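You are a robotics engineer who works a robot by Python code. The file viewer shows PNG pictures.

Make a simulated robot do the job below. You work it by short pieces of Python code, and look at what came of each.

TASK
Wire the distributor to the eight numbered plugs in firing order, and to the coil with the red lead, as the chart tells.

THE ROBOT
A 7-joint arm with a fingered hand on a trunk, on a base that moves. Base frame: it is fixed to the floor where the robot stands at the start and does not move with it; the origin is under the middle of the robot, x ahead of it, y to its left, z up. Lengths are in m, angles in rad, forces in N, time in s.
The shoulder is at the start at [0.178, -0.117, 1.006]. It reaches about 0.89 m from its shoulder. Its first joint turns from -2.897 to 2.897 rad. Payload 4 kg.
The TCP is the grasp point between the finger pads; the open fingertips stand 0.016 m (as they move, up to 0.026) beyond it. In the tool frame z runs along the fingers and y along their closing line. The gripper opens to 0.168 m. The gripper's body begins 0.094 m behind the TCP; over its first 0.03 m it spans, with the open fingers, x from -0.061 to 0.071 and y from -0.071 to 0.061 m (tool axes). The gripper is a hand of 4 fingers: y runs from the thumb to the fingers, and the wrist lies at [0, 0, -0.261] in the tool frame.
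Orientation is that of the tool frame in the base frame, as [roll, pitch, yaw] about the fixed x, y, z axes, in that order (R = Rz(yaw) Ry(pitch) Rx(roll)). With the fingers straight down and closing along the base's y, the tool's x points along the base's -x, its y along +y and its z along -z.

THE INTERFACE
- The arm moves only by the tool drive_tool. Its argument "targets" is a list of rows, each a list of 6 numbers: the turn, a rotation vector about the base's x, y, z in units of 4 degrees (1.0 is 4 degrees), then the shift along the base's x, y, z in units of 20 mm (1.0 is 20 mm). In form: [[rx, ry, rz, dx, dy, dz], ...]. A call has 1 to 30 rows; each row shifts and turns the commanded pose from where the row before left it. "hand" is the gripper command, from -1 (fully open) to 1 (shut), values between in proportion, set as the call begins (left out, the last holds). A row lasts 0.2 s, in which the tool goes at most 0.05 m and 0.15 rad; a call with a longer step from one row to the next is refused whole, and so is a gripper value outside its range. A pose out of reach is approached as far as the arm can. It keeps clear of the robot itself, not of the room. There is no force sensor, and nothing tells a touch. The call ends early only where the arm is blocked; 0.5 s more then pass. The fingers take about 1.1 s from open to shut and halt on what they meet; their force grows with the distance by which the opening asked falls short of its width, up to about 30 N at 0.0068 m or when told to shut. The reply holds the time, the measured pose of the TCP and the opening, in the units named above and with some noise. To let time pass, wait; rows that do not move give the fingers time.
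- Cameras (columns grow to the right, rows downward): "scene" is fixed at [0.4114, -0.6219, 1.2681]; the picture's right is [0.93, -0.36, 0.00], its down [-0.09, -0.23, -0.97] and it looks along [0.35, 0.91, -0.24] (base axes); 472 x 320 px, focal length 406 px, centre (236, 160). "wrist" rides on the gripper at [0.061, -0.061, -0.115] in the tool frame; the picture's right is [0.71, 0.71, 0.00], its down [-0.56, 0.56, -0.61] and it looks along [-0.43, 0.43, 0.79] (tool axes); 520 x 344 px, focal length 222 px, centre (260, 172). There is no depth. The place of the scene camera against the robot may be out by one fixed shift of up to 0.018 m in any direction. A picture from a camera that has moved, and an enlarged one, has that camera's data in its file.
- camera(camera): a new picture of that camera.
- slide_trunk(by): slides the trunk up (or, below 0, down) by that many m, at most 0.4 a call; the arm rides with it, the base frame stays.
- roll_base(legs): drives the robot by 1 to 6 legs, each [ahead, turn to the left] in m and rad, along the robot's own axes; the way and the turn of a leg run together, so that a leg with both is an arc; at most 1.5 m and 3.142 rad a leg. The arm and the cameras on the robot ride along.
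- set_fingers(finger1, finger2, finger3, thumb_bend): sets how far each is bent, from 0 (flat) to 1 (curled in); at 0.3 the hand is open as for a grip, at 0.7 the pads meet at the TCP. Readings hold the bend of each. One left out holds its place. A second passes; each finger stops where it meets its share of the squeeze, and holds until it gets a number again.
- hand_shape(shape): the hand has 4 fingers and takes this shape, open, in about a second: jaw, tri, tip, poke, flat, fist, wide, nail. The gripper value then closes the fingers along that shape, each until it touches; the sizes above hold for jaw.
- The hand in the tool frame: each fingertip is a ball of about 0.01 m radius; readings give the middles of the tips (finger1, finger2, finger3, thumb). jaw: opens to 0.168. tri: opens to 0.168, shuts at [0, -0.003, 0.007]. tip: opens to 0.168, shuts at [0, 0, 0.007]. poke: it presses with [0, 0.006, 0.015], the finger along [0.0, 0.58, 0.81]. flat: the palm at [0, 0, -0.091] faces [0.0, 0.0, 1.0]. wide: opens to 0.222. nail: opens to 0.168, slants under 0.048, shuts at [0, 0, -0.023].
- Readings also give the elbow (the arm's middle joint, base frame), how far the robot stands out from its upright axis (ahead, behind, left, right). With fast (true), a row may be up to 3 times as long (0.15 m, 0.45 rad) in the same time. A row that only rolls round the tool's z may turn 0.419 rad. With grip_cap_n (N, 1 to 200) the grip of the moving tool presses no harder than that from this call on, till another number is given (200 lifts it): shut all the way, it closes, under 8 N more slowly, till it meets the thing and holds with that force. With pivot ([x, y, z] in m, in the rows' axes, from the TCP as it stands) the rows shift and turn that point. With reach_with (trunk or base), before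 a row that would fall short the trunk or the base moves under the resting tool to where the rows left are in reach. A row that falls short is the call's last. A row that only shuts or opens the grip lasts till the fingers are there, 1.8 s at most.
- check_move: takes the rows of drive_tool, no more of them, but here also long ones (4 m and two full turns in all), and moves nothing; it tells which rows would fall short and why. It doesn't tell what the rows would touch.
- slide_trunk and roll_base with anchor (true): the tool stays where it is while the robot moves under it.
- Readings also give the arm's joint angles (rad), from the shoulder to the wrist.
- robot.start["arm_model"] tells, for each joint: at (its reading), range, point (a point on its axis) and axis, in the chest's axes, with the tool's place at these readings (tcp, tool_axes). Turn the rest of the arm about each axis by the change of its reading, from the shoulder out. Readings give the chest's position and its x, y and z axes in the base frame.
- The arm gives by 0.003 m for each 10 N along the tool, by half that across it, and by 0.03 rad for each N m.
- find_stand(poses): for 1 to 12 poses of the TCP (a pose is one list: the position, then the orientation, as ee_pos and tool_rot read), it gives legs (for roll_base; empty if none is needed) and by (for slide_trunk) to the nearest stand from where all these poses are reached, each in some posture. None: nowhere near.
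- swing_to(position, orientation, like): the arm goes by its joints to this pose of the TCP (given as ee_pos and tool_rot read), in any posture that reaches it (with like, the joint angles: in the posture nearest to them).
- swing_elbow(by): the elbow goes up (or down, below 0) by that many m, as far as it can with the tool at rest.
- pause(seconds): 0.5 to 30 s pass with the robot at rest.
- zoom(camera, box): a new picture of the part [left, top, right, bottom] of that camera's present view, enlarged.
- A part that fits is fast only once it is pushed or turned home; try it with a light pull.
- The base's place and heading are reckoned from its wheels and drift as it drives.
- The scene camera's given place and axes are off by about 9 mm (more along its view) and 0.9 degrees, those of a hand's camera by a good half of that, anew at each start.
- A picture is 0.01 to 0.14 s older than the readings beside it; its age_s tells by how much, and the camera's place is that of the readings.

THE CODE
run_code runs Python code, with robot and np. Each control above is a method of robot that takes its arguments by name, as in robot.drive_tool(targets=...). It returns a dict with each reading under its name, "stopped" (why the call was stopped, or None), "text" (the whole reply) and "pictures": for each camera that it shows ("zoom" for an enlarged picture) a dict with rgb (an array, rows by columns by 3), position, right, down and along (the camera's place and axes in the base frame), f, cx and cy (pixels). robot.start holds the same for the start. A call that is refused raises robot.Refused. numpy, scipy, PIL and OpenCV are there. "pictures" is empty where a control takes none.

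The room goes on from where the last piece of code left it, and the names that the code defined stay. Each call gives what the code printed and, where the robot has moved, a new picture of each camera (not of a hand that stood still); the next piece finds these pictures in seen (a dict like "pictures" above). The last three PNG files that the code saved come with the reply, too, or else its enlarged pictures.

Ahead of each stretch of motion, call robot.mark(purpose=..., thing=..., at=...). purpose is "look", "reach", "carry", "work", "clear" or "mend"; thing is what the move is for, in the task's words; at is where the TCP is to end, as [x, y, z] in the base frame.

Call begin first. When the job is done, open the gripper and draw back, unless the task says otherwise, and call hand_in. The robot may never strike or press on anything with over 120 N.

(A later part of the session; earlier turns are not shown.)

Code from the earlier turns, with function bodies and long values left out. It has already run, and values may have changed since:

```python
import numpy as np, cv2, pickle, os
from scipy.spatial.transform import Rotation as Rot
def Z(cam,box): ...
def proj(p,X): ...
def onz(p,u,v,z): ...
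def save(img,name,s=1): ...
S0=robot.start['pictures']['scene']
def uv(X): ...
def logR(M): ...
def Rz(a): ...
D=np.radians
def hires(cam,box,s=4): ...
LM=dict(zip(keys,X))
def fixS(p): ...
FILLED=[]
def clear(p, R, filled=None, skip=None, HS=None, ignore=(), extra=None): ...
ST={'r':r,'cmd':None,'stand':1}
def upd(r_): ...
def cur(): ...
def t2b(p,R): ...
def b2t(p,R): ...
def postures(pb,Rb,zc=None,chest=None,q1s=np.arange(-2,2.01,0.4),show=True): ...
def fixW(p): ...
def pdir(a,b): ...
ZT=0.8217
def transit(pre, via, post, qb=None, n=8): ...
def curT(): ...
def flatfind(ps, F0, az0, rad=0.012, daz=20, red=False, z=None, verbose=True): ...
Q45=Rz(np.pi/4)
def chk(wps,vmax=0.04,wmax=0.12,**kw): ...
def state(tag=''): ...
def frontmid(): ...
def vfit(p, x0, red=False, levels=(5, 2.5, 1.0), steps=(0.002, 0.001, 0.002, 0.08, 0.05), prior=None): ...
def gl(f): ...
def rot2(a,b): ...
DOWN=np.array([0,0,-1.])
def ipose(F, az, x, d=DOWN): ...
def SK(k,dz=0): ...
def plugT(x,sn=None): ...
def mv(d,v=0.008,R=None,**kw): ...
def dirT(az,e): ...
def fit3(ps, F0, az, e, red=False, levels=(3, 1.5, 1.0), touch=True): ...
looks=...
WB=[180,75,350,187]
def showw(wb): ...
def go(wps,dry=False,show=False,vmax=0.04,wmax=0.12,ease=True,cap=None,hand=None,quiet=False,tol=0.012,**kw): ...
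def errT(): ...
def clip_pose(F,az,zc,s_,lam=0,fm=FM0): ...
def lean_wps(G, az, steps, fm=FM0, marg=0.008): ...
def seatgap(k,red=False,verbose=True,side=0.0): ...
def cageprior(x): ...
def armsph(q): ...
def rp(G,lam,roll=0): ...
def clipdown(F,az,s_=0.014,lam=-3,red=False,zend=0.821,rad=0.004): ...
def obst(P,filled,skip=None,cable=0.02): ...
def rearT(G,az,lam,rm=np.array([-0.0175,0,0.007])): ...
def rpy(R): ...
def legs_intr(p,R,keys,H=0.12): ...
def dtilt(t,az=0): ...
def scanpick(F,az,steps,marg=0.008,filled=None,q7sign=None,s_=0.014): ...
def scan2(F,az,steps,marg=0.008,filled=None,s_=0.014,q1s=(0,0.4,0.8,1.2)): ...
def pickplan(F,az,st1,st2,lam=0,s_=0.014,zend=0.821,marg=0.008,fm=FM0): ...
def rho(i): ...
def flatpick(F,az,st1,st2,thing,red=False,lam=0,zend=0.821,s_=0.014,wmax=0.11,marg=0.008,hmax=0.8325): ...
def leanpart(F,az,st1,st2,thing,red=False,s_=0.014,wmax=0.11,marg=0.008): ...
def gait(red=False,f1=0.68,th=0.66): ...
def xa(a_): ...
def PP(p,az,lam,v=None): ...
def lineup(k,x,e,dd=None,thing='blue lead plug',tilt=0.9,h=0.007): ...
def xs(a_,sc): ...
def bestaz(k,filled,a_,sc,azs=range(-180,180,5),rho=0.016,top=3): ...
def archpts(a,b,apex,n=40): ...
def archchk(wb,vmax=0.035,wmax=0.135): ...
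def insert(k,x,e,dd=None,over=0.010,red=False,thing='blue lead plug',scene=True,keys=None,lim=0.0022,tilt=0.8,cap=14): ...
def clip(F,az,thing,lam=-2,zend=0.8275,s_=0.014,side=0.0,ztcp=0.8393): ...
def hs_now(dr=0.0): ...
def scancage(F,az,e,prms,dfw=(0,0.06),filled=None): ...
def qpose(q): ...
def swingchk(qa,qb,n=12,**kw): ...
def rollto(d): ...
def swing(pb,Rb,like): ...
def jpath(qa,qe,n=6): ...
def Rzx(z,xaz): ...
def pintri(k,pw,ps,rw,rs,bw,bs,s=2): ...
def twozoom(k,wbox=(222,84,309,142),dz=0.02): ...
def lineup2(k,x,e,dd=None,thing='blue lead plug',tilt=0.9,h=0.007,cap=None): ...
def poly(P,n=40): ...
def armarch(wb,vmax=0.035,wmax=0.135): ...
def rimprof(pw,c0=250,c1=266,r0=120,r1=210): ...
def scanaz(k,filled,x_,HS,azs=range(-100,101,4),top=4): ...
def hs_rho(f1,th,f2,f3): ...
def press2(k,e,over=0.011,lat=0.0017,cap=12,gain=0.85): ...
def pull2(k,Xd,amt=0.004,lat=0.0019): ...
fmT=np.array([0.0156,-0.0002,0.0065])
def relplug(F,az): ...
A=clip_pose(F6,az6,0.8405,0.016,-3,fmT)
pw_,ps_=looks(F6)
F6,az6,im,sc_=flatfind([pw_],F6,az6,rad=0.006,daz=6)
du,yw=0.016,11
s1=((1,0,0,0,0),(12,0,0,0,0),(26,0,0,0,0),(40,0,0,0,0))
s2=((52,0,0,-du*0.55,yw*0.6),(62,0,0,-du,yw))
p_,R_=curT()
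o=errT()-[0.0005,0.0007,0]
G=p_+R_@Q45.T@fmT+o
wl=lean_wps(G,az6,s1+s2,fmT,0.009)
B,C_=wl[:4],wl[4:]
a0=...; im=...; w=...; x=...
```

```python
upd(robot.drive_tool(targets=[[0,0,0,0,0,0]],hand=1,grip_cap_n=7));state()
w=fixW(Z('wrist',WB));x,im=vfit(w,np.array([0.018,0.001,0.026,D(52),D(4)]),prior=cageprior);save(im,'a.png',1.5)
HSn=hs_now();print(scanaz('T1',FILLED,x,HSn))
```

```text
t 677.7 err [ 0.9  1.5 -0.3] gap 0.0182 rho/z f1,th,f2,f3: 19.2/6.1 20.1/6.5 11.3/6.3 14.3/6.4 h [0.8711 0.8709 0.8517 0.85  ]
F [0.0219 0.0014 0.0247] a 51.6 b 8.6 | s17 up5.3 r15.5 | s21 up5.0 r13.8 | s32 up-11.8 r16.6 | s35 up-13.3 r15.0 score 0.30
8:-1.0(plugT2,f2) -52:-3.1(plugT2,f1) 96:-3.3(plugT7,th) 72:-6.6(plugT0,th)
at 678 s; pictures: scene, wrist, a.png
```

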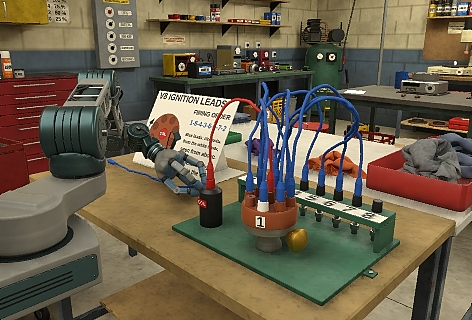

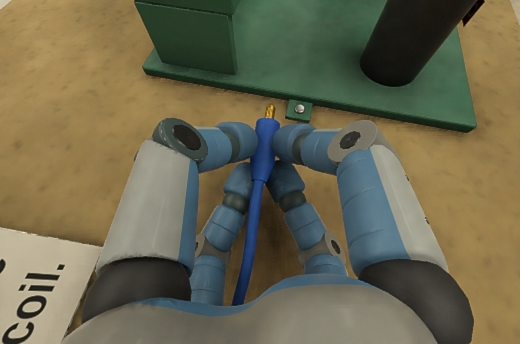

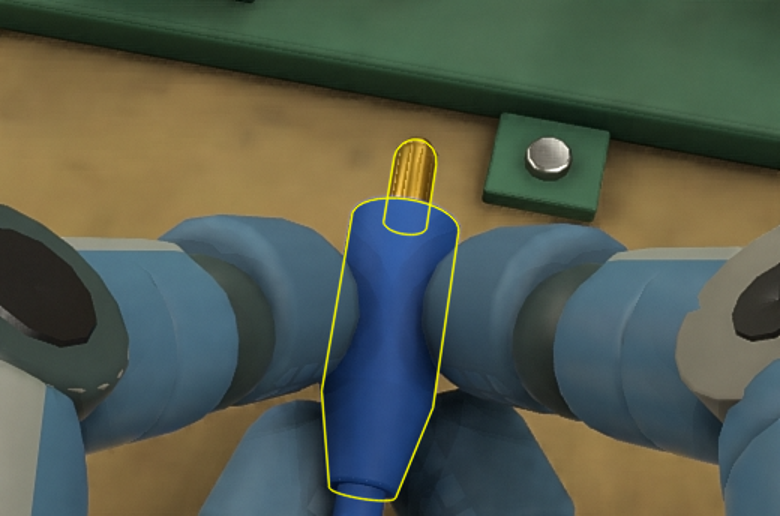

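```python
azT1=11;xg=np.array([0.0185,0.0,0.0275,D(57),D(3)])
tgt=ipose(SK('T1',0.028),azT1,xg);top=ipose(SK('T1',0.055)+[-0.008,0,0],azT1,xg)
L=postures(*t2b(*tgt),q1s=[1.2,1.4,1.6,1.8])
p_,R_=curT();pre=[(p_+[-0.025,-0.003,0.022],R_,0.02)]
vias=[(0.74,0.11,0.925),(0.655,0.06,0.975),(0.62,-0.03,1.02),(0.625,-0.12,1.045),(0.665,-0.18,1.055)]
for m,qb in L[1:3]:
    wb=transit(pre,vias,[top,tgt+(0.015,)],qb=qb,n=12);print(chk(wb,vmax=0.03,wmax=0.11));archchk(wb);armarch(wb)
showw(wb);print([clear(*b2t(*w_[:2]),ignore=('table',))[0] for w_ in wb])
```

```text
[ 1.2  -0.78 -0.43  2.5  -0.32  0.54 -1.16] margin 0.07
[ 1.4  -1.1  -0.32  2.4  -0.24  0.5  -1.1 ] margin 0.16
[ 1.6  -1.36 -0.19  2.29 -0.21  0.48 -1.07] margin 0.28
[ 1.8  -1.58 -0.06  2.16 -0.2   0.48 -1.06] margin 0.40
n 30 ikerr 0.0003 worst (-0.001, 'plugT2', 'f2', 30) chart (0.058, 'f3', 0) table 0.010 q [ 1.29 -0.94 -0.38  2.46 -0.28  0.52 -1.13]
every row is in reach
True
{'red': (0.008, 'f3', 26), 'T4': (0.052, 'f3', 26), 'T5': (0.053, 'f3', 26), 'T6': (0.039, 'f3', 26), 'T3': (0.032, 'f2', 26), 'T2': (-0.002, 'f2', 26), 'T7': (0.011, 'f3', 26), 'T0': (-0.01, 'f3', 24)}
arm {'red': (0.076, 16, 26), 'T4': (0.137, 16, 26), 'T5': (0.137, 16, 26), 'T6': (0.118, 16, 26), 'T3': (0.114, 16, 26), 'T2': (0.082, 16, 26), 'T7': (0.085, 16, 26), 'T0': (0.068, 16, 26)}
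n 30 ikerr 0.0002 worst (-0.001, 'plugT2', 'f2', 30) chart (0.058, 'f3', 0) table 0.010 q [ 1.32 -0.98 -0.37  2.44 -0.27  0.51 -1.12]
every row is in reach
True
{'red': (0.008, 'f3', 26), 'T4': (0.052, 'f3', 26), 'T5': (0.053, 'f3', 26), 'T6': (0.039, 'f3', 26), 'T3': (0.032, 'f2', 26), 'T2': (-0.002, 'f2', 26), 'T7': (0.011, 'f3', 26), 'T0': (-0.01, 'f3', 24)}
arm {'red': (0.076, 16, 26), 'T4': (0.137, 16, 26), 'T5': (0.137, 16, 26), 'T6': (0.118, 16, 26), 'T3': (0.114, 16, 26), 'T2': (0.082, 16, 26), 'T7': (0.085, 16, 26), 'T0': (0.068, 16, 26)}
[0.817 0.125 0.884] z [ 0.21 -0.86 -0.47] Xaz -76
[0.778 0.121 0.904] z [ 0.22 -0.84 -0.49] Xaz -71
[0.742 0.111 0.924] z [ 0.22 -0.81 -0.55] Xaz -70
[0.704 0.097 0.944] z [ 0.19 -0.75 -0.64] Xaz -73
[0.669 0.077 0.963] z [ 0.07 -0.63 -0.78] Xaz -82
[0.65  0.047 0.982] z [ 0.02 -0.43 -0.9 ] Xaz -86
[0.635 0.011 1.002] z [ 0.09 -0.21 -0.97] Xaz -91
[ 0.621 -0.027  1.019] z [ 0.17 -0.06 -0.98] Xaz -101
[ 0.616 -0.067  1.032] z [ 0.27  0.02 -0.96] Xaz -115
[ 0.622 -0.11   1.043] z [ 0.38  0.04 -0.93] Xaz -130
[ 0.638 -0.15   1.051] z [ 0.46  0.02 -0.89] Xaz -144
[ 0.667 -0.181  1.055] z [ 0.52  0.01 -0.85] Xaz -157
[ 0.709 -0.19   1.048] z [ 0.54  0.06 -0.84] Xaz -167
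[ 0.717 -0.19   1.021] z [ 0.54  0.06 -0.84] Xaz -167
[0.0857, 0.0909, 0.0871, 0.0848, 0.0834, 0.0713, 0.0734, 0.088, 0.0974, 0.0987, 0.0754, 0.0479, 0.0145, -0.001]
at 678 s; pictures: scene, wrist
```

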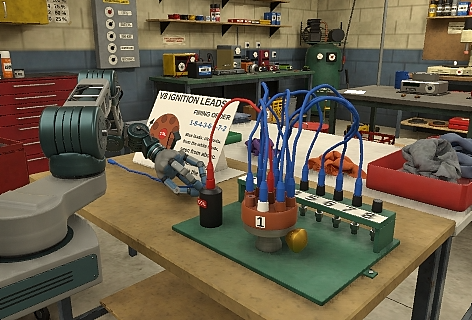

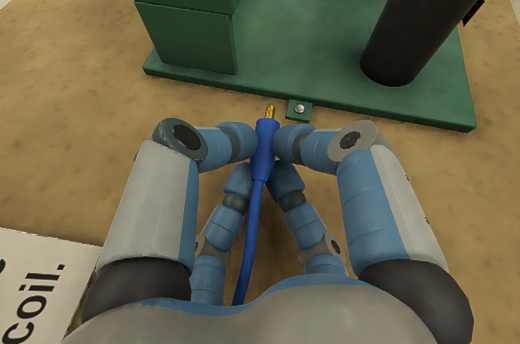

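```python
tgt=ipose(SK('T1',0.031),azT1,xg);top=ipose(SK('T1',0.055)+[-0.012,0,0],azT1,xg)
wb=transit(pre,vias,[top,tgt+(0.015,)],qb=L[2][1],n=12)
if chk(wb,vmax=0.03,wmax=0.11) and ST['chart']>0.03:
    robot.mark(purpose='carry',thing='blue lead for plug 8',at=[float(v) for v in t2b(*tgt)[0]])
    ok=go(wb,vmax=0.03,wmax=0.11,cap=8);state()
    w=fixW(Z('wrist',WB));x,im=vfit(w,xg,prior=cageprior);save(im,'c.png',1.5)
    pw,ps=twozoom('T1');print(proj(pw,LM['T1'])*2,proj(ps,LM['T1'])*2);F_,d_=plugT(x);print('kin',np.round((F_+0.0107*d_-SK('T1'))*1000,1),d_)
```

```text
n 30 ikerr 0.0002 worst (-0.0002, 'plugT2', 'f2', 30) chart (0.058, 'f3', 0) table 0.010 q [ 1.33 -0.99 -0.37  2.43 -0.27  0.52 -1.12]
every row is in reach
t 684.2 at [ 0.7172 -0.1876  1.022 ] err [ 0.5  2.  -1.6] q [ 1.44 -1.18 -0.3   2.38 -0.22  0.51 -1.08]
 t 684.2 err [ 0.5  2.  -1.6] gap 0.0189 rho/z f1,th,f2,f3: 18.1/5.7 20.6/6.2 10.0/6.1 12.5/4.5 h [1.0095 1.0097 1.0201 1.0235]
F [ 0.0206 -0.0005  0.0256] a 55.7 b 5.1 | s20 up4.9 r15.7 | s21 up6.0 r13.6 | s31 up-11.5 r15.7 | s35 up-12.3 r13.5 score 0.18
[534.5219  77.7792] [470.7317 421.9586]
kin [-2.5  1.3 19.1] [-0.03    0.0286 -0.9991]
at 686 s; pictures: scene, wrist, c.png, a.png, b.png
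```

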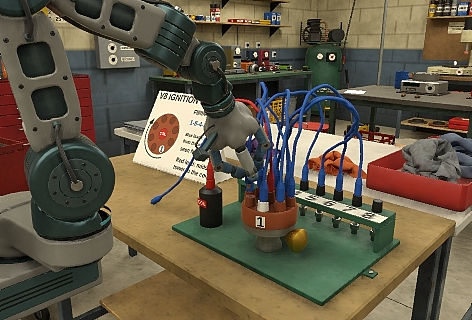

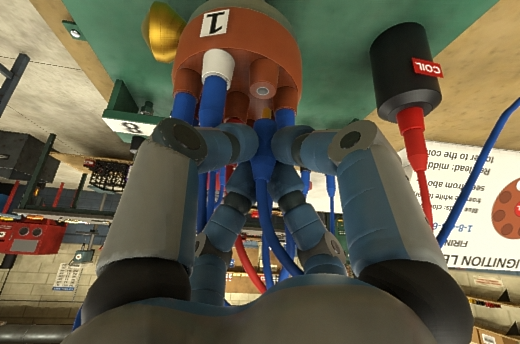

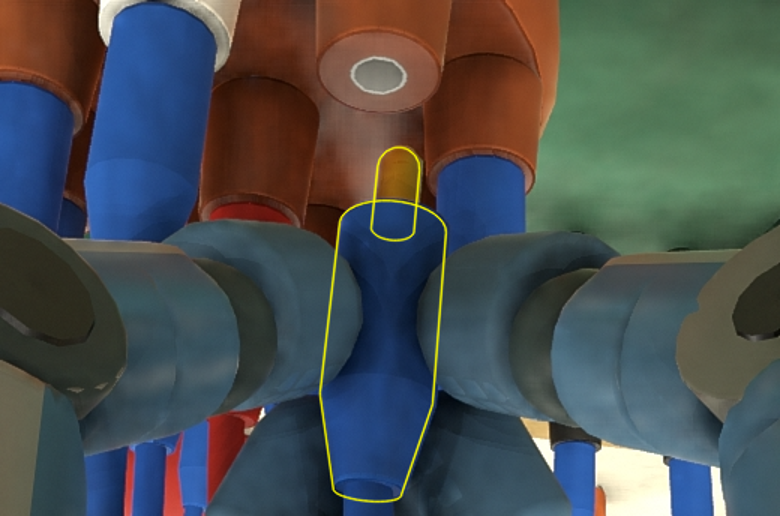

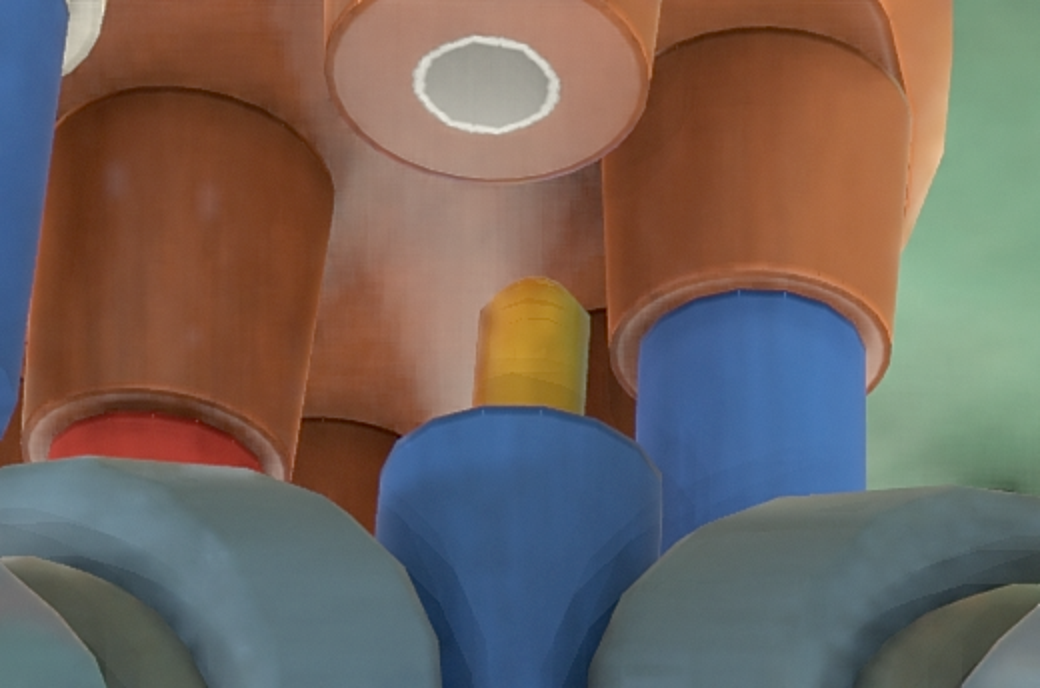

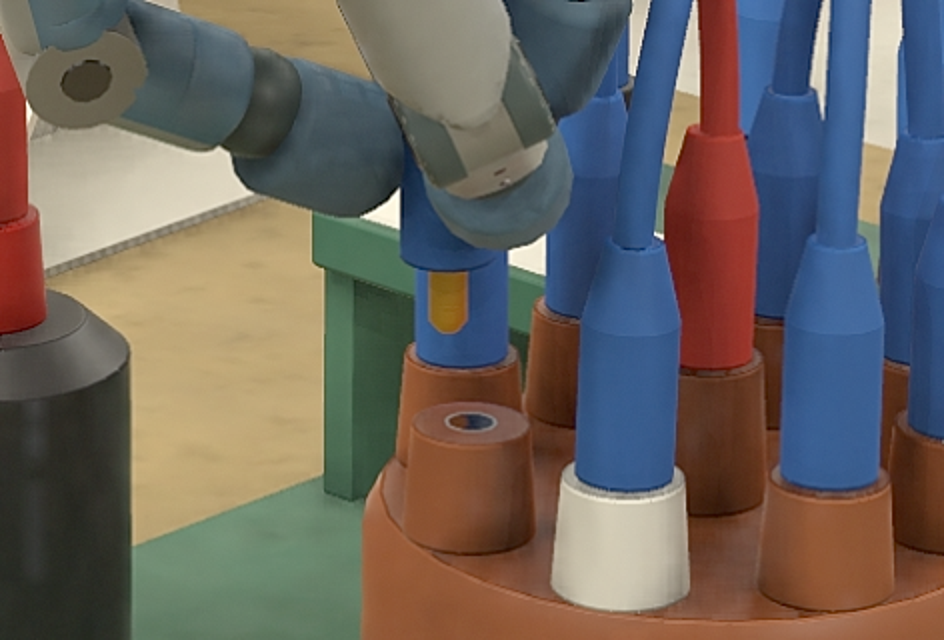

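```python
e=pintri('T1',pw,ps,(486,84),(470,421.5),(534,331),(448,315))
HSn=hs_now();print(scanaz('T1',FILLED,x,HSn,azs=range(-10,35,2)))
for az_ in (6,9,12,15,18):
    p_,R_=ipose(SK('T1'),az_,x);P=HSn[0]@R_.T+p_;o=obst(P,FILLED,None)
    print(az_,{k:(round(float((sd-HSn[1]).min())*1000,1),str(HSn[2][(sd-HSn[1]).argmin()])) for k,sd in o.items() if (sd-HSn[1]).min()<0.006})
pm,Rm=b2t(*cur());P=HSn[0]@Rm.T+pm+(SK('T1')-(F_+0.0107*d_))+[0,0,-0.0107];o=obst(P,FILLED,None)
print('as is',{k:(round(float((sd-HSn[1]).min())*1000,1),str(HSn[2][(sd-HSn[1]).argmin()])) for k,sd in o.items() if (sd-HSn[1]).min()<0.006})
```

```text
ball-socket [-2.4  3.5 19.4] res [0.12 0.12]
10:-0.7(plugT2,f2)
6 {'plugT0': (0.9, 'th'), 'plugT2': (-1.4, 'f2')}
9 {'plugT0': (-0.2, 'th'), 'plugT2': (-0.9, 'f2')}
12 {'plugT0': (-1.1, 'th'), 'plugT2': (-0.2, 'f2')}
15 {'plugT0': (-2.1, 'th'), 'plugT2': (0.5, 'f2')}
18 {'plugT0': (-3.2, 'th'), 'plugT2': (1.2, 'f2')}
as is {'plugT0': (-2.2, 'th'), 'plugT2': (-1.1, 'f2')}
at 686 s; pictures: none, as the robot has not moved
```

```python
p_,R_=curT();robot.mark(purpose='work',thing='blue lead plug into tower T1',at=[float(v) for v in t2b(p_-e-[0,0,0.0107],R_)[0]])
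ball=p_+R_@Q45.T@(x[:3]+0.0107*pdir(x[3],x[4]));Q=Rz(D(-1.5))@Rot.from_rotvec(logR(rot2(d_,DOWN))).as_matrix();p_=ball+Q@(p_-ball);R_=Q@R_;dz=e[2]-0.0075
go([t2b(p_+[-0.8*e[0],-0.75*e[1],-0.4*dz],R_)+(0.008,),t2b(p_+[-0.9*e[0],-0.8*e[1],-dz],R_)+(0.008,)],cap=8);state()
pw,ps=twozoom('T1')
```

```text
t 686.8 at [ 0.7174 -0.19    1.0123] err [-0.2  1.3  0.6] q [ 1.47 -1.28 -0.28  2.42 -0.13  0.41 -1.07]
 t 686.8 err [-0.2  1.3  0.6] gap 0.0189 rho/z f1,th,f2,f3: 19.3/6.7 20.6/6.2 10.0/6.1 12.5/4.5 h [0.9979 1.0003 1.0104 1.0143]
at 687 s; pictures: scene, wrist, a.png, b.png
```

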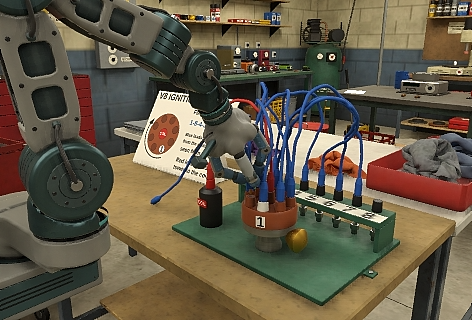

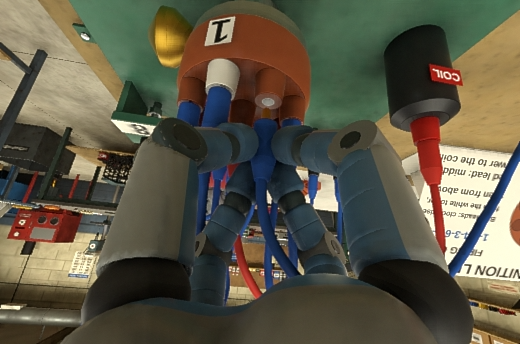

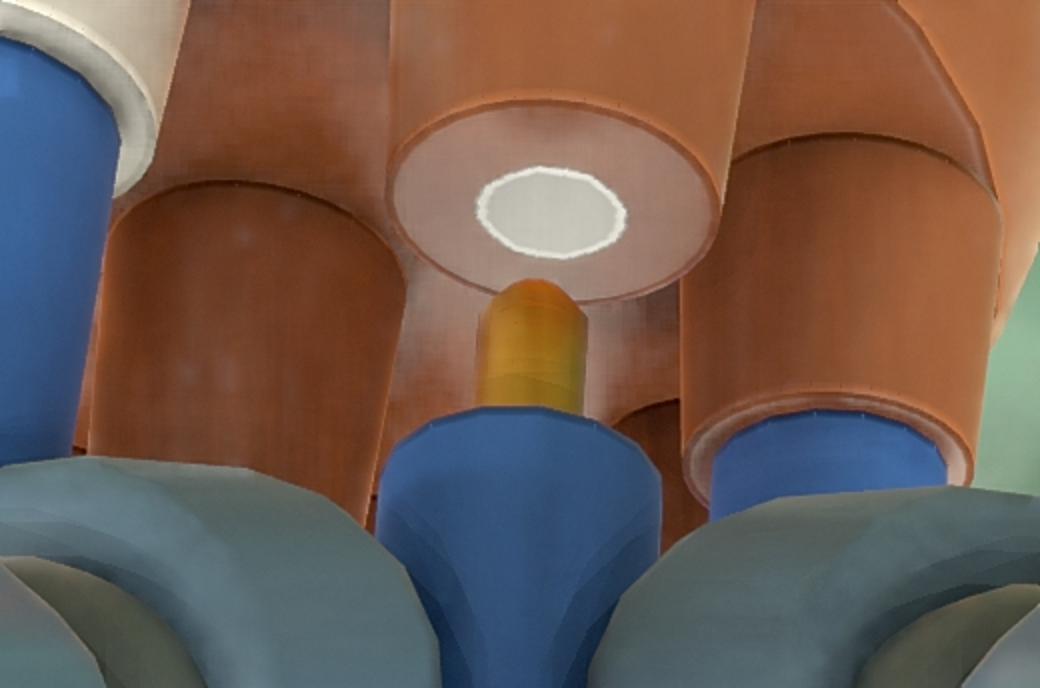

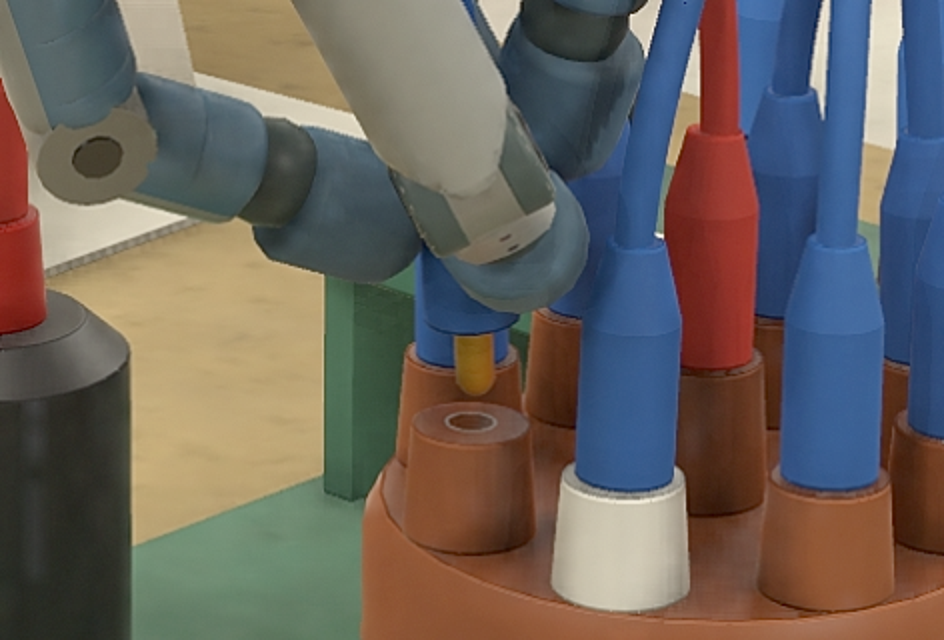

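```python
e=pintri('T1',pw,ps,(551,212),(470,421.5),(533,332),(475.5,376))
x=np.array([0.0195,-0.0005,0.0262,D(59.5),D(4.5)]);F_,d_=plugT(x);print(d_,np.round((F_+0.0107*d_-SK('T1'))*1000,1))
p_,R_=curT();ball=p_+R_@Q45.T@(x[:3]+0.0107*pdir(x[3],x[4]));Q=Rot.from_rotvec(0.9*logR(rot2(d_,DOWN))).as_matrix();p_=ball+Q@(p_-ball);R_=Q@R_
go([t2b(p_+[-0.8*e[0],-0.8*e[1],-(e[2]-0.0055)],R_)+(0.004,)],cap=8);state()
pw,ps=twozoom('T1')
```

```text
ball-socket [ 0.8 -0.3  8.2] res [0.16 0.16]
[ 0.0678 -0.0003 -0.9977] [ 0.9 -2.2  9.6]
t 687.5 at [ 0.7213 -0.1909  1.0101] err [1.6 0.1 1.2] q [ 1.44 -1.26 -0.25  2.37 -0.12  0.48 -1.06]
 t 687.5 err [1.6 0.1 1.2] gap 0.019 rho/z f1,th,f2,f3: 19.3/6.7 20.6/6.2 10.0/6.1 12.5/4.5 h [0.9962 0.9984 1.0078 1.0115]
at 688 s; pictures: scene, wrist, a.png, b.png
```

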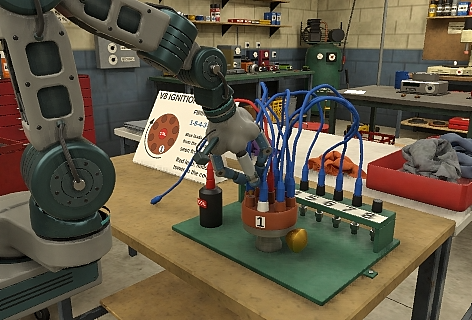

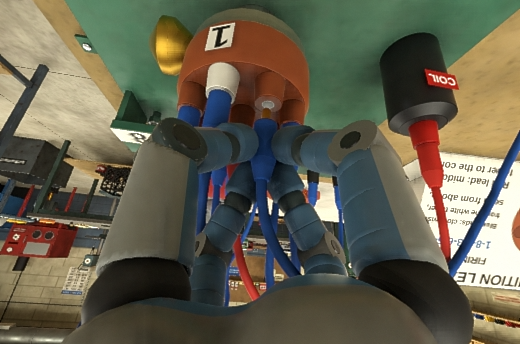

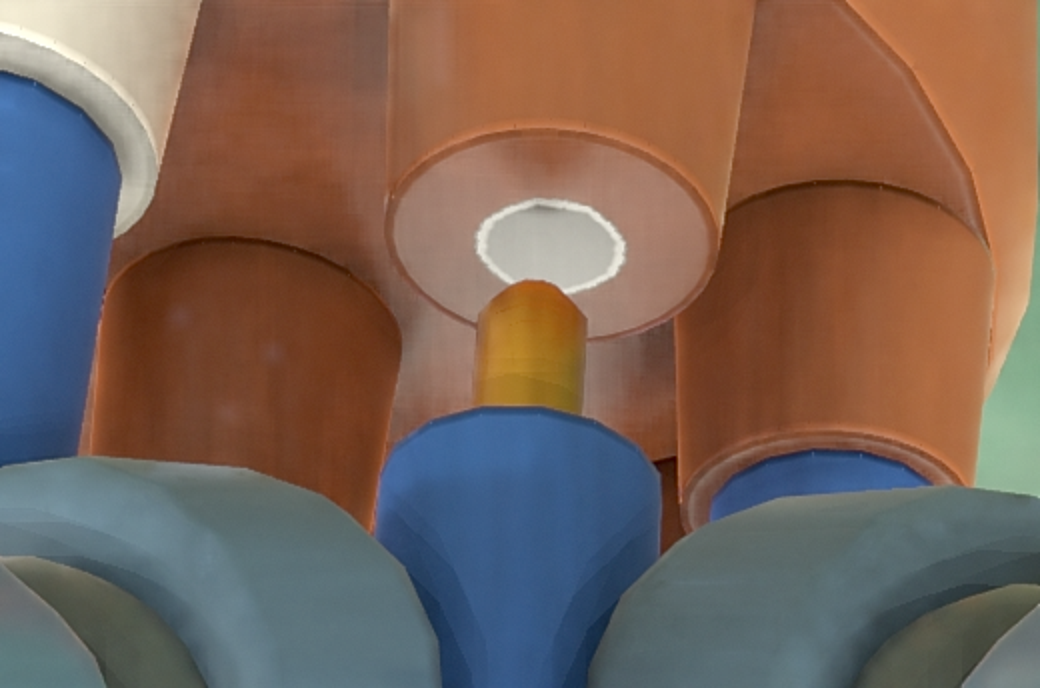

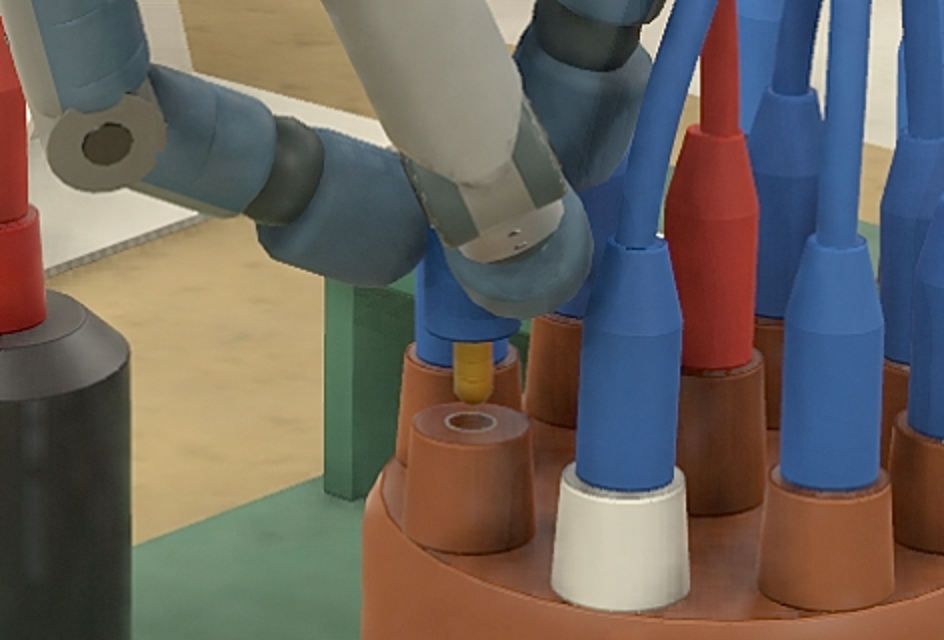

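```python
e=pintri('T1',pw,ps,(550,246),(470,421.5),(532,333),(473.5,385))
if np.hypot(e[0],e[1])<0.002:
    Xd=press2('T1',e,over=0.009,lat=0.0015,cap=11);seatgap('T1',side=-0.3)
    for k in ['T0','T7','C']: seatgap(k,red=(k=='C'))
    pw,ps=twozoom('T1',wbox=(222,94,309,152))
```

```text
ball-socket [-0.2 -0.7  6.9] res [0.2 0.2]
t 688.9 at [ 0.7217 -0.1909  0.9893] err [ 0.4 -0.9  7. ] q [ 1.44 -1.26 -0.22  2.42 -0.12  0.39 -1.07]
 t 688.9 err [ 0.4 -0.9  7. ] gap 0.0198 rho/z f1,th,f2,f3: 18.5/6.1 19.3/5.2 10.2/5.8 10.8/5.3 h [0.9763 0.9788 0.9875 0.9896]
T1 gap mm -0.2 level 1.00
T0 gap mm 0.4 level 1.00
T7 gap mm 0.5 level 1.00
C gap mm 0.1 level 0.83
at 689 s; pictures: scene, wrist, a.png, b.png
```

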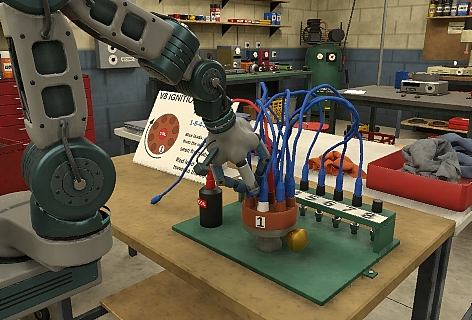

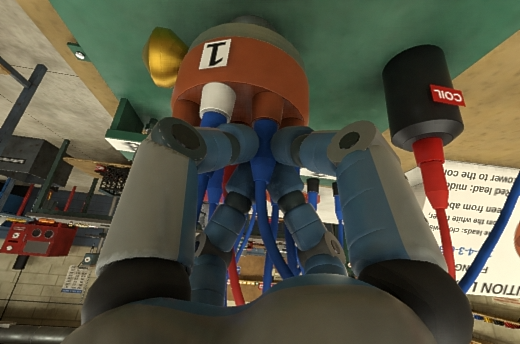

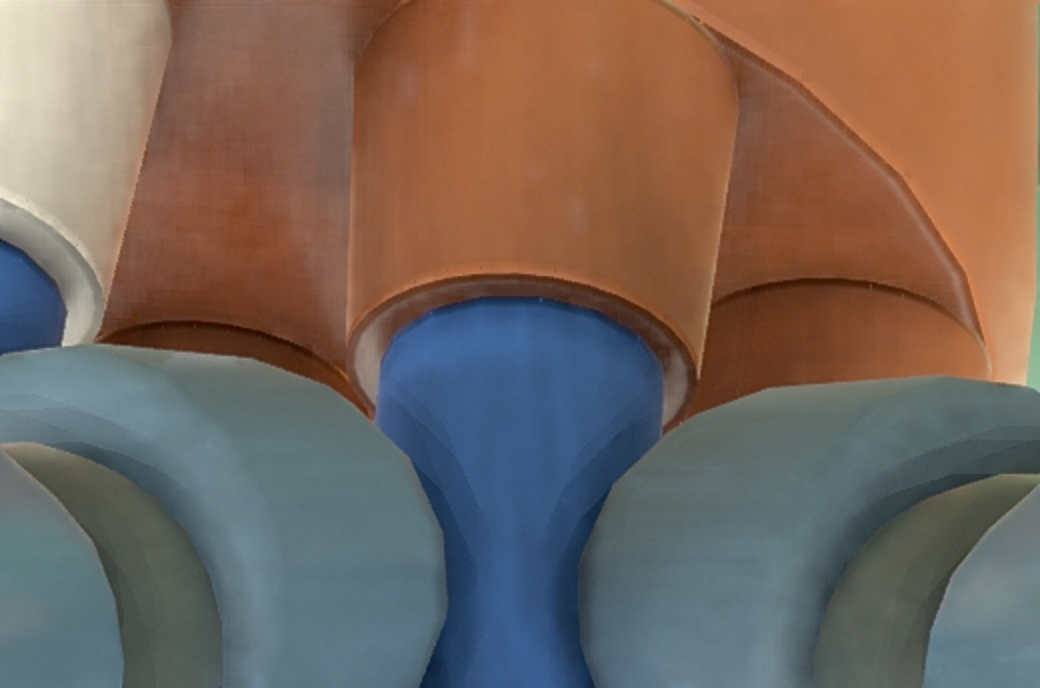

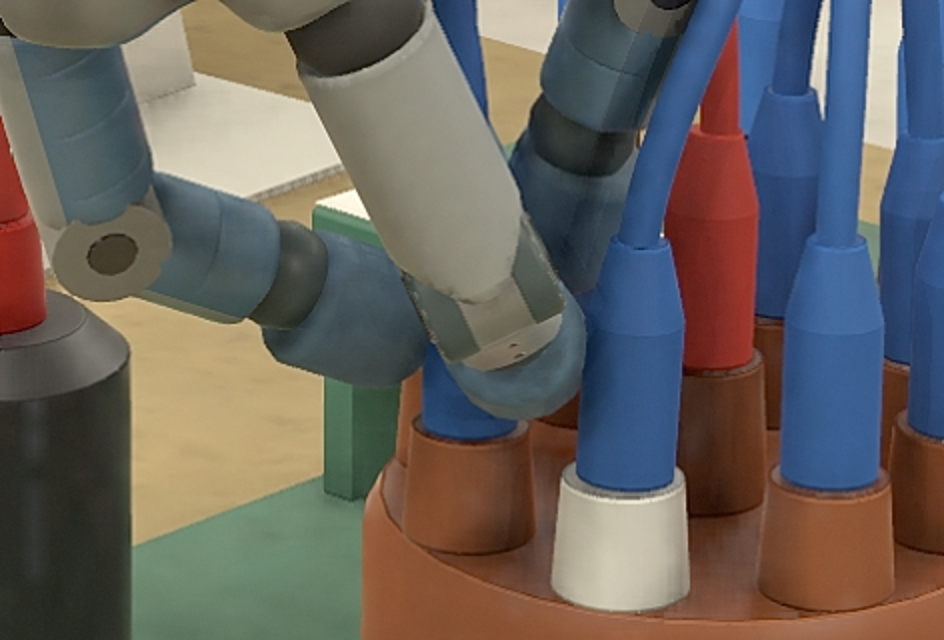

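```python
pull2('T1',Xd,0.0038,lat=0.0017);seatgap('T1',side=-0.3)
for k in ['T0','T7','C']: seatgap(k,red=(k=='C'))
pw,ps=twozoom('T1',wbox=(222,94,309,152))
pm,Rm=b2t(*cur())
for r_ in (0.016,0.018,0.020): print(r_,[clear(pm+[-0.002,0.001,0.0015+dz],Rm,HS=hs_rho(0.0205,0.0205,r_,r_),ignore=('T1',)) for dz in (0,0.008,0.016,0.024)])
```

```text
t 689.6 at [ 0.7227 -0.1911  0.9907] err [ 3.1 -0.7 -2.4] q [ 1.44 -1.25 -0.22  2.41 -0.12  0.42 -1.07]
 t 689.6 err [ 3.1 -0.7 -2.4] gap 0.02 rho/z f1,th,f2,f3: 18.5/6.1 20.7/5.5 10.2/5.8 10.8/5.3 h [0.9778 0.9795 0.9889 0.9909]
T1 gap mm -0.3 level 1.00
T0 gap mm 0.5 level 1.00
T7 gap mm 0.5 level 1.00
C gap mm 0.2 level 0.82
0.016 [(-0.0066, 'plugT2', 'f2'), (-0.0042, 'plugT2', 'f2'), (-0.0041, 'plugT2', 'f2'), (-0.0039, 'plugT2', 'f2')]
0.018 [(-0.0081, 'plugT2', 'f2'), (-0.0056, 'plugT2', 'f2'), (-0.0056, 'plugT2', 'f2'), (-0.0052, 'plugT2', 'f2')]
0.02 [(-0.0095, 'plugT2', 'f2'), (-0.007, 'plugT2', 'f2'), (-0.007, 'plugT2', 'f2'), (-0.0062, 'plugT2', 'f2')]
at 690 s; pictures: scene, wrist, a.png, b.png
```

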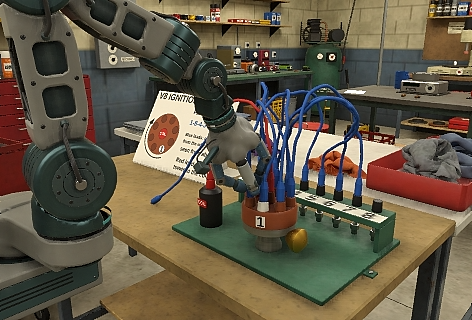

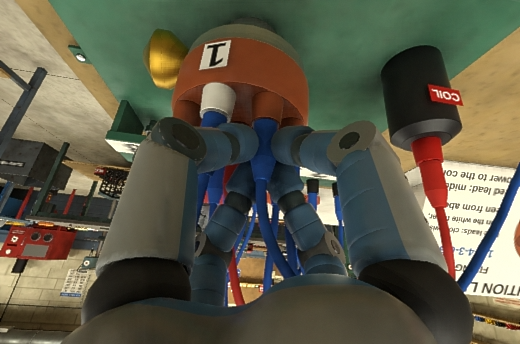

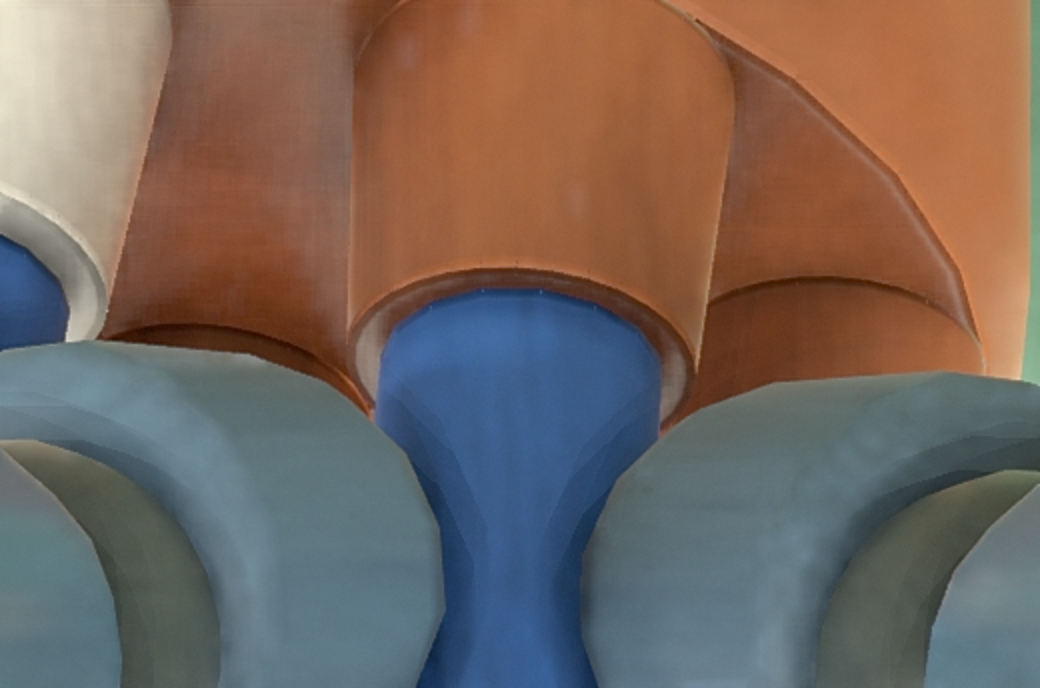

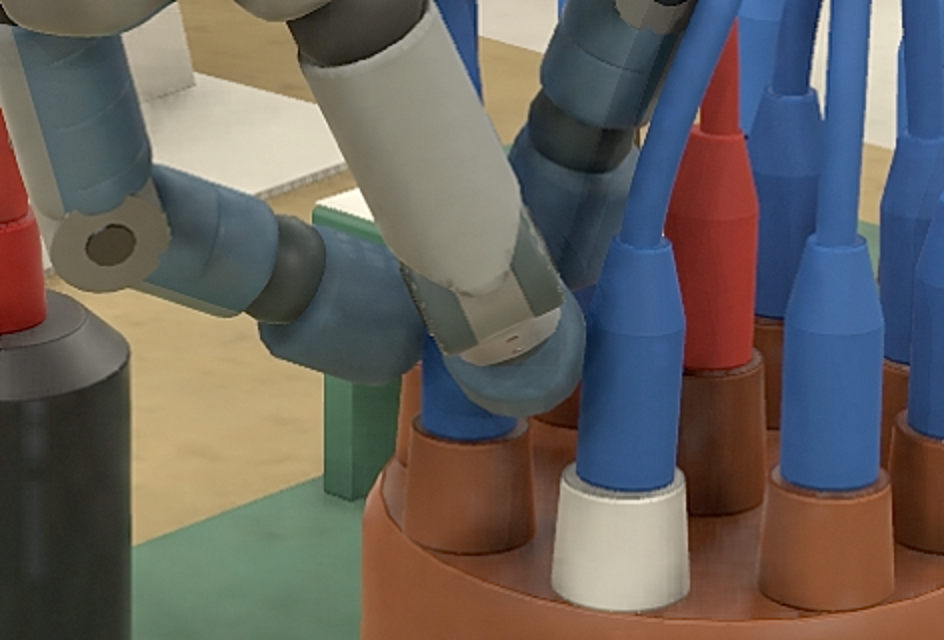

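```python
print({k:v for k,v in ST['r'].items() if k not in ('pictures','text')})
```

```text
{'stopped': None, 't': 689.6, 'ee_pos': [0.7352, 0.1197, 0.9907], 'tool_rot': [2.794, 0.43, 2.885], 'finger_gap': 0.02, 'shape': 'jaw', 'bend': [0.66, 0.7, 0.7, 0.64], 'fingertips': [[0.0185, 0.0001, 0.0061], [0.0001, 0.0102, 0.0058], [-0.0108, 0.0007, 0.0053], [0.0002, -0.0207, 0.0055]], 'joint angles': [1.436, -1.253, -0.222, 2.407, -0.12, 0.417, -1.068], 'elbow': [0.3687, -0.0085, 1.3509], "joints allow a turn about the tool's z of": [4.189, -1.92], 'trunk travel left (down, up)': [-0.57, 0.02], 'robot x, y, heading': [0.2435, 0.1128, 0.424], 'stands out': [0.481, 0.26, 0.267, 0.267], 'chest position': [0.2461, 0.1112, 1.0851], 'chest axes': [[0.9105, 0.4136, -0.0003], [-0.4136, 0.9105, 0.0], [0.0003, 0.0001, 1.0]]}
at 690 s; pictures: none, as the robot has not moved
```

```python
p_,R_=curT();end=p_+np.array([-0.065,-0.005,0.045])
robot.mark(purpose='clear',thing='blue lead plug in tower T1',at=[float(v) for v in t2b(end,R_)[0]])
go([t2b(p_+[0.001,0,-0.002],R_)+(0.006,)],tol=0.02)
upd(robot.set_fingers(finger1=0.642,thumb_bend=0.628,finger2=0.690,finger3=0.688));state()
p_,R_=curT()
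go([t2b(p_+[-0.001,0,0.010],R_)+(0.005,),t2b(p_+[-0.004,0,0.026],R_)+(0.007,)],tol=0.02);state()
for k in ['T1','T0','T7','C']: seatgap(k,red=(k=='C'))
pw,ps=twozoom('T1',wbox=(200,70,330,156))
```

```text
t 689.9 at [ 0.7228 -0.1912  0.9907] err [ 2.2 -0.8 -0.4] q [ 1.44 -1.25 -0.22  2.41 -0.12  0.41 -1.07]
 t 691.0 err [ 2.3 -0.8 -0.7] gap 0.0189 rho/z f1,th,f2,f3: 23.6/6.3 24.5/5.6 12.6/5.9 12.9/4.9 h [0.9752 0.9781 0.9891 0.9917]
t 692.5 at [ 0.7182 -0.1905  1.0162] err [ 1.5 -0.1 -0.9] q [ 1.44 -1.25 -0.28  2.36 -0.13  0.52 -1.06]
 t 692.5 err [ 1.5 -0.1 -0.9] gap 0.0193 rho/z f1,th,f2,f3: 23.0/6.8 25.4/7.7 12.2/7.6 13.1/5.9 h [1.0008 1.0018 1.0134 1.0168]
T1 gap mm -0.0 level 1.00
T0 gap mm 0.4 level 1.00
T7 gap mm 0.5 level 1.00
C gap mm 0.2 level 0.82
at 693 s; pictures: scene, wrist, a.png, b.png
```

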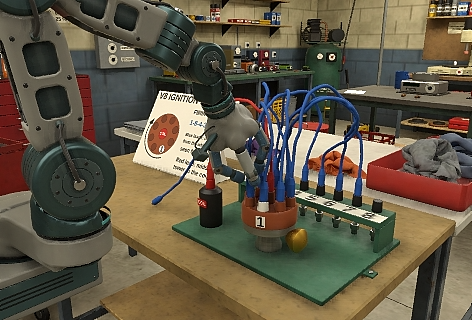

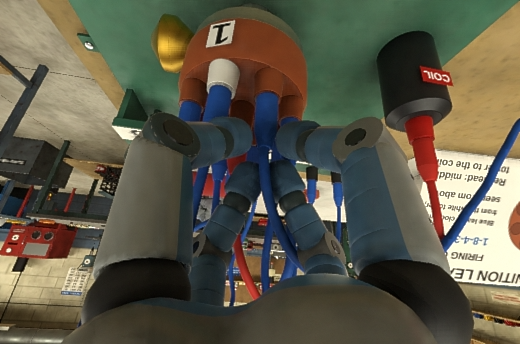

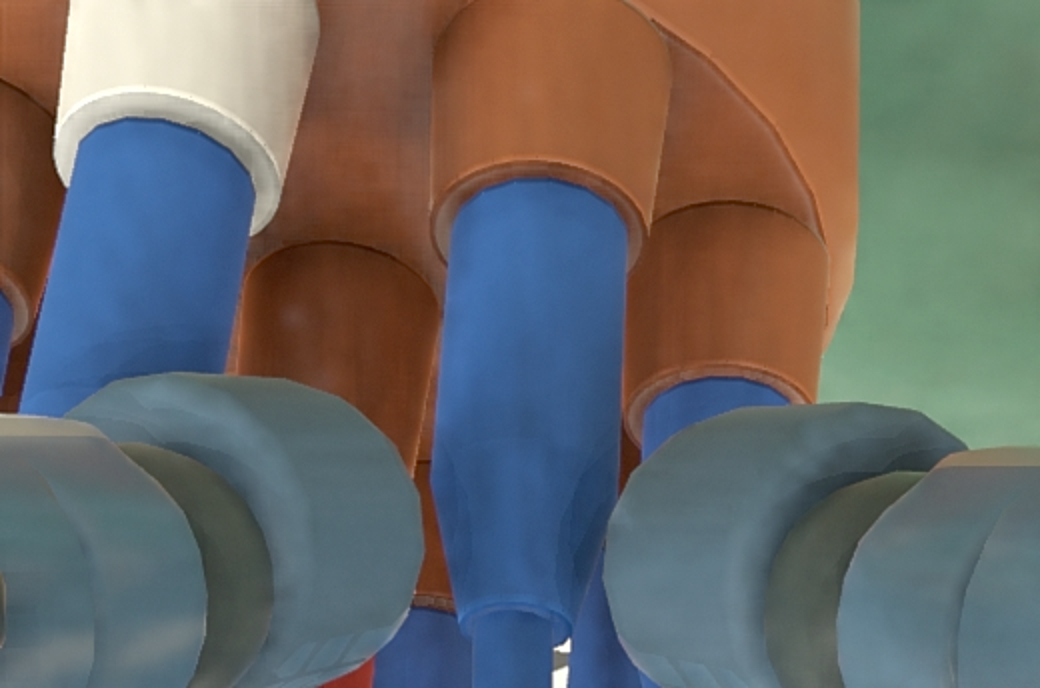

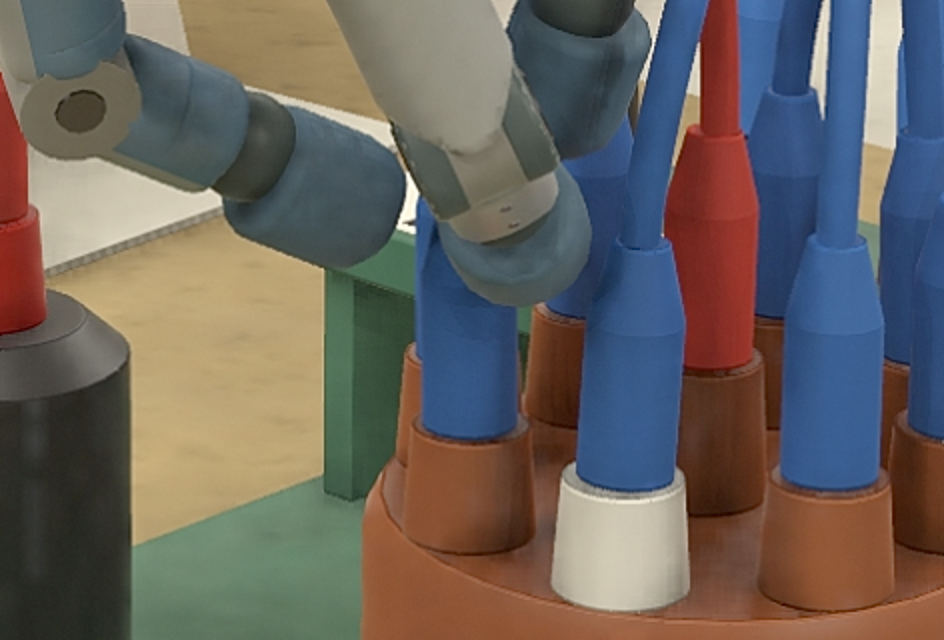

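```python
p_,R_=curT()
upd(robot.drive_tool(targets=[[0,0,0,0,0,0]],hand=0.70,grip_cap_n=14));state()
end=p_+np.array([-0.06,-0.002,0.02])
wb=[t2b(p_+Xd*0.018+[0,0,0.008],R_)+(0.012,),t2b(end,R_)+(0.02,)]
if chk(wb): go(wb);state()
FILLED.append('T1')
for k in ['T1','T0','T7','T6','C']: seatgap(k,red=(k=='C'))
save(hires('scene',(90,60,390,260),4)['rgb'],'a.png')
```

```text
t 693.3 err [ 0.2 -0.3 -1.7] gap 0.0291 rho/z f1,th,f2,f3: 23.0/6.8 21.6/6.7 25.0/5.4 24.8/5.7 h [1.     1.0028 1.0186 1.0209]
n 5 ikerr 0.0002 worst (-0.0028, 'plugT2', 'f2', 0) chart (0.454, 'f2', 0) table 0.170 q [ 1.56 -1.31 -0.47  2.44 -0.18  0.65 -1.07]
every row is in reach
t 694.9 at [ 0.6574 -0.1922  1.0359] err [ 0.8  0.2 -1.2] q [ 1.6  -1.37 -0.44  2.42 -0.17  0.62 -1.06]
 t 694.9 err [ 0.8  0.2 -1.2] gap 0.0256 rho/z f1,th,f2,f3: 23.0/6.8 21.6/6.7 22.9/7.2 22.9/5.6 h [1.0204 1.0233 1.0371 1.0408]
T1 gap mm 0.2 level 1.00
T0 gap mm 0.3 level 1.00
T7 gap mm 0.5 level 1.00
T6 gap mm -0.2 level 1.00
C gap mm 0.3 level 0.87
at 695 s; pictures: scene, wrist, a.png
```

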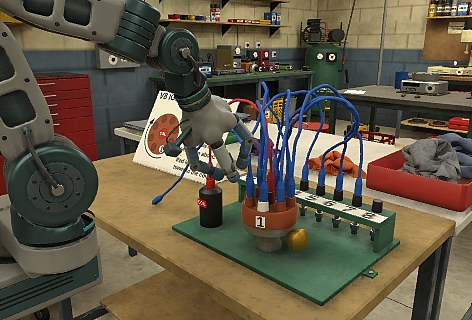

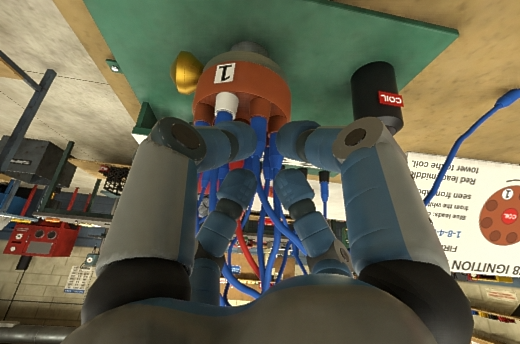

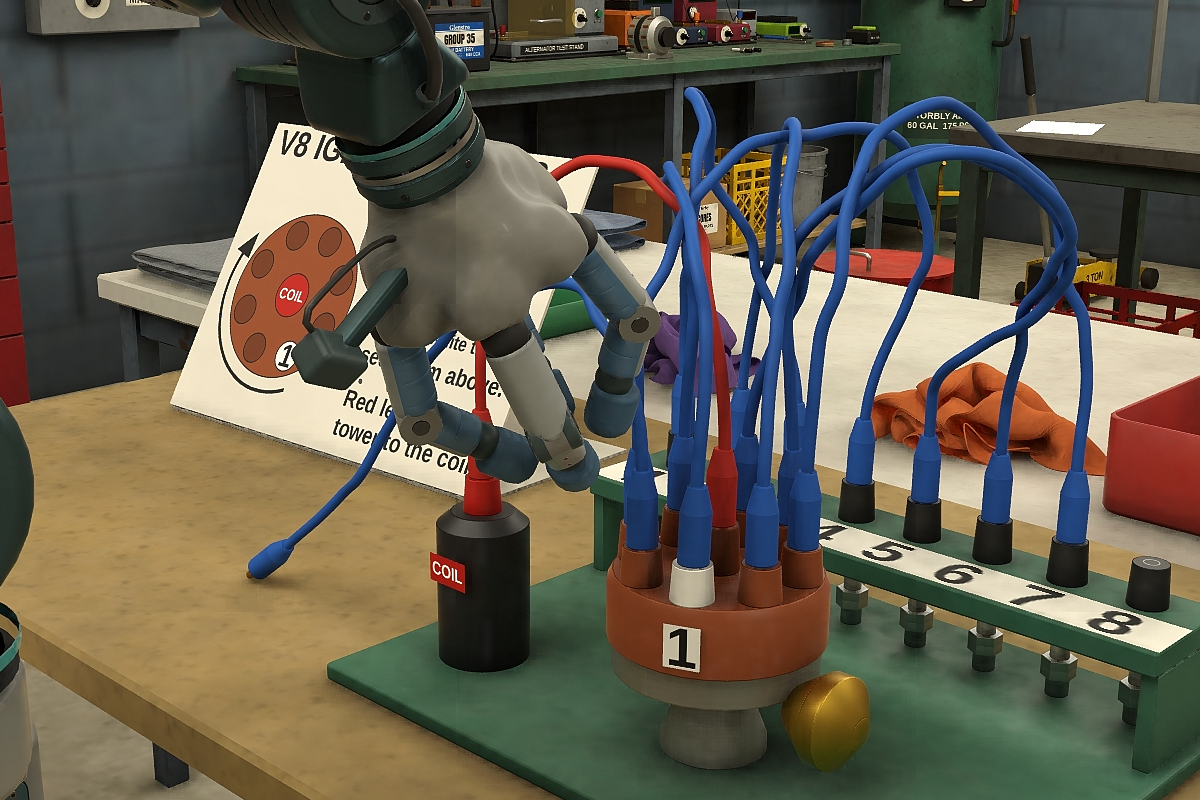

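```python
Ps=fixS(S0);X=uv(onz(Ps,90+252/4,60+574/4,ZT+0.003));print(X)
pw_,ps_=looks(X+[0,-0.02,0.012],wz=100,sw=70)
res=[]
for az0,e0 in ((95,-28),(110,-30),(80,-22)):
    Fq,azq,eq,im=fit3([ps_],X-0.0107*dirT(D(az0),D(e0)),D(az0),D(e0));res.append((Fq,azq,eq,im))
Fq,azq,eq,im=fit3([pw_,ps_],*res[0][:3]);save(im,'b.png',1.4)
save(np.hstack([r[3][:,130:350] for r in res]),'a.png',2)
```

```text
[0.7283 0.2018 0.8247]
F [0.7291 0.1937 0.8313] az 94.9 e -37.8 score 0.38
F [0.7291 0.1937 0.8313] az 94.9 e -37.8 score 0.38
F [0.7292 0.1939 0.8312] az 94.9 e -37.8 score 0.38
F [0.729  0.1934 0.8315] az 93.8 e -37.3 score 0.23
at 695 s; pictures: b.png, a.png
```

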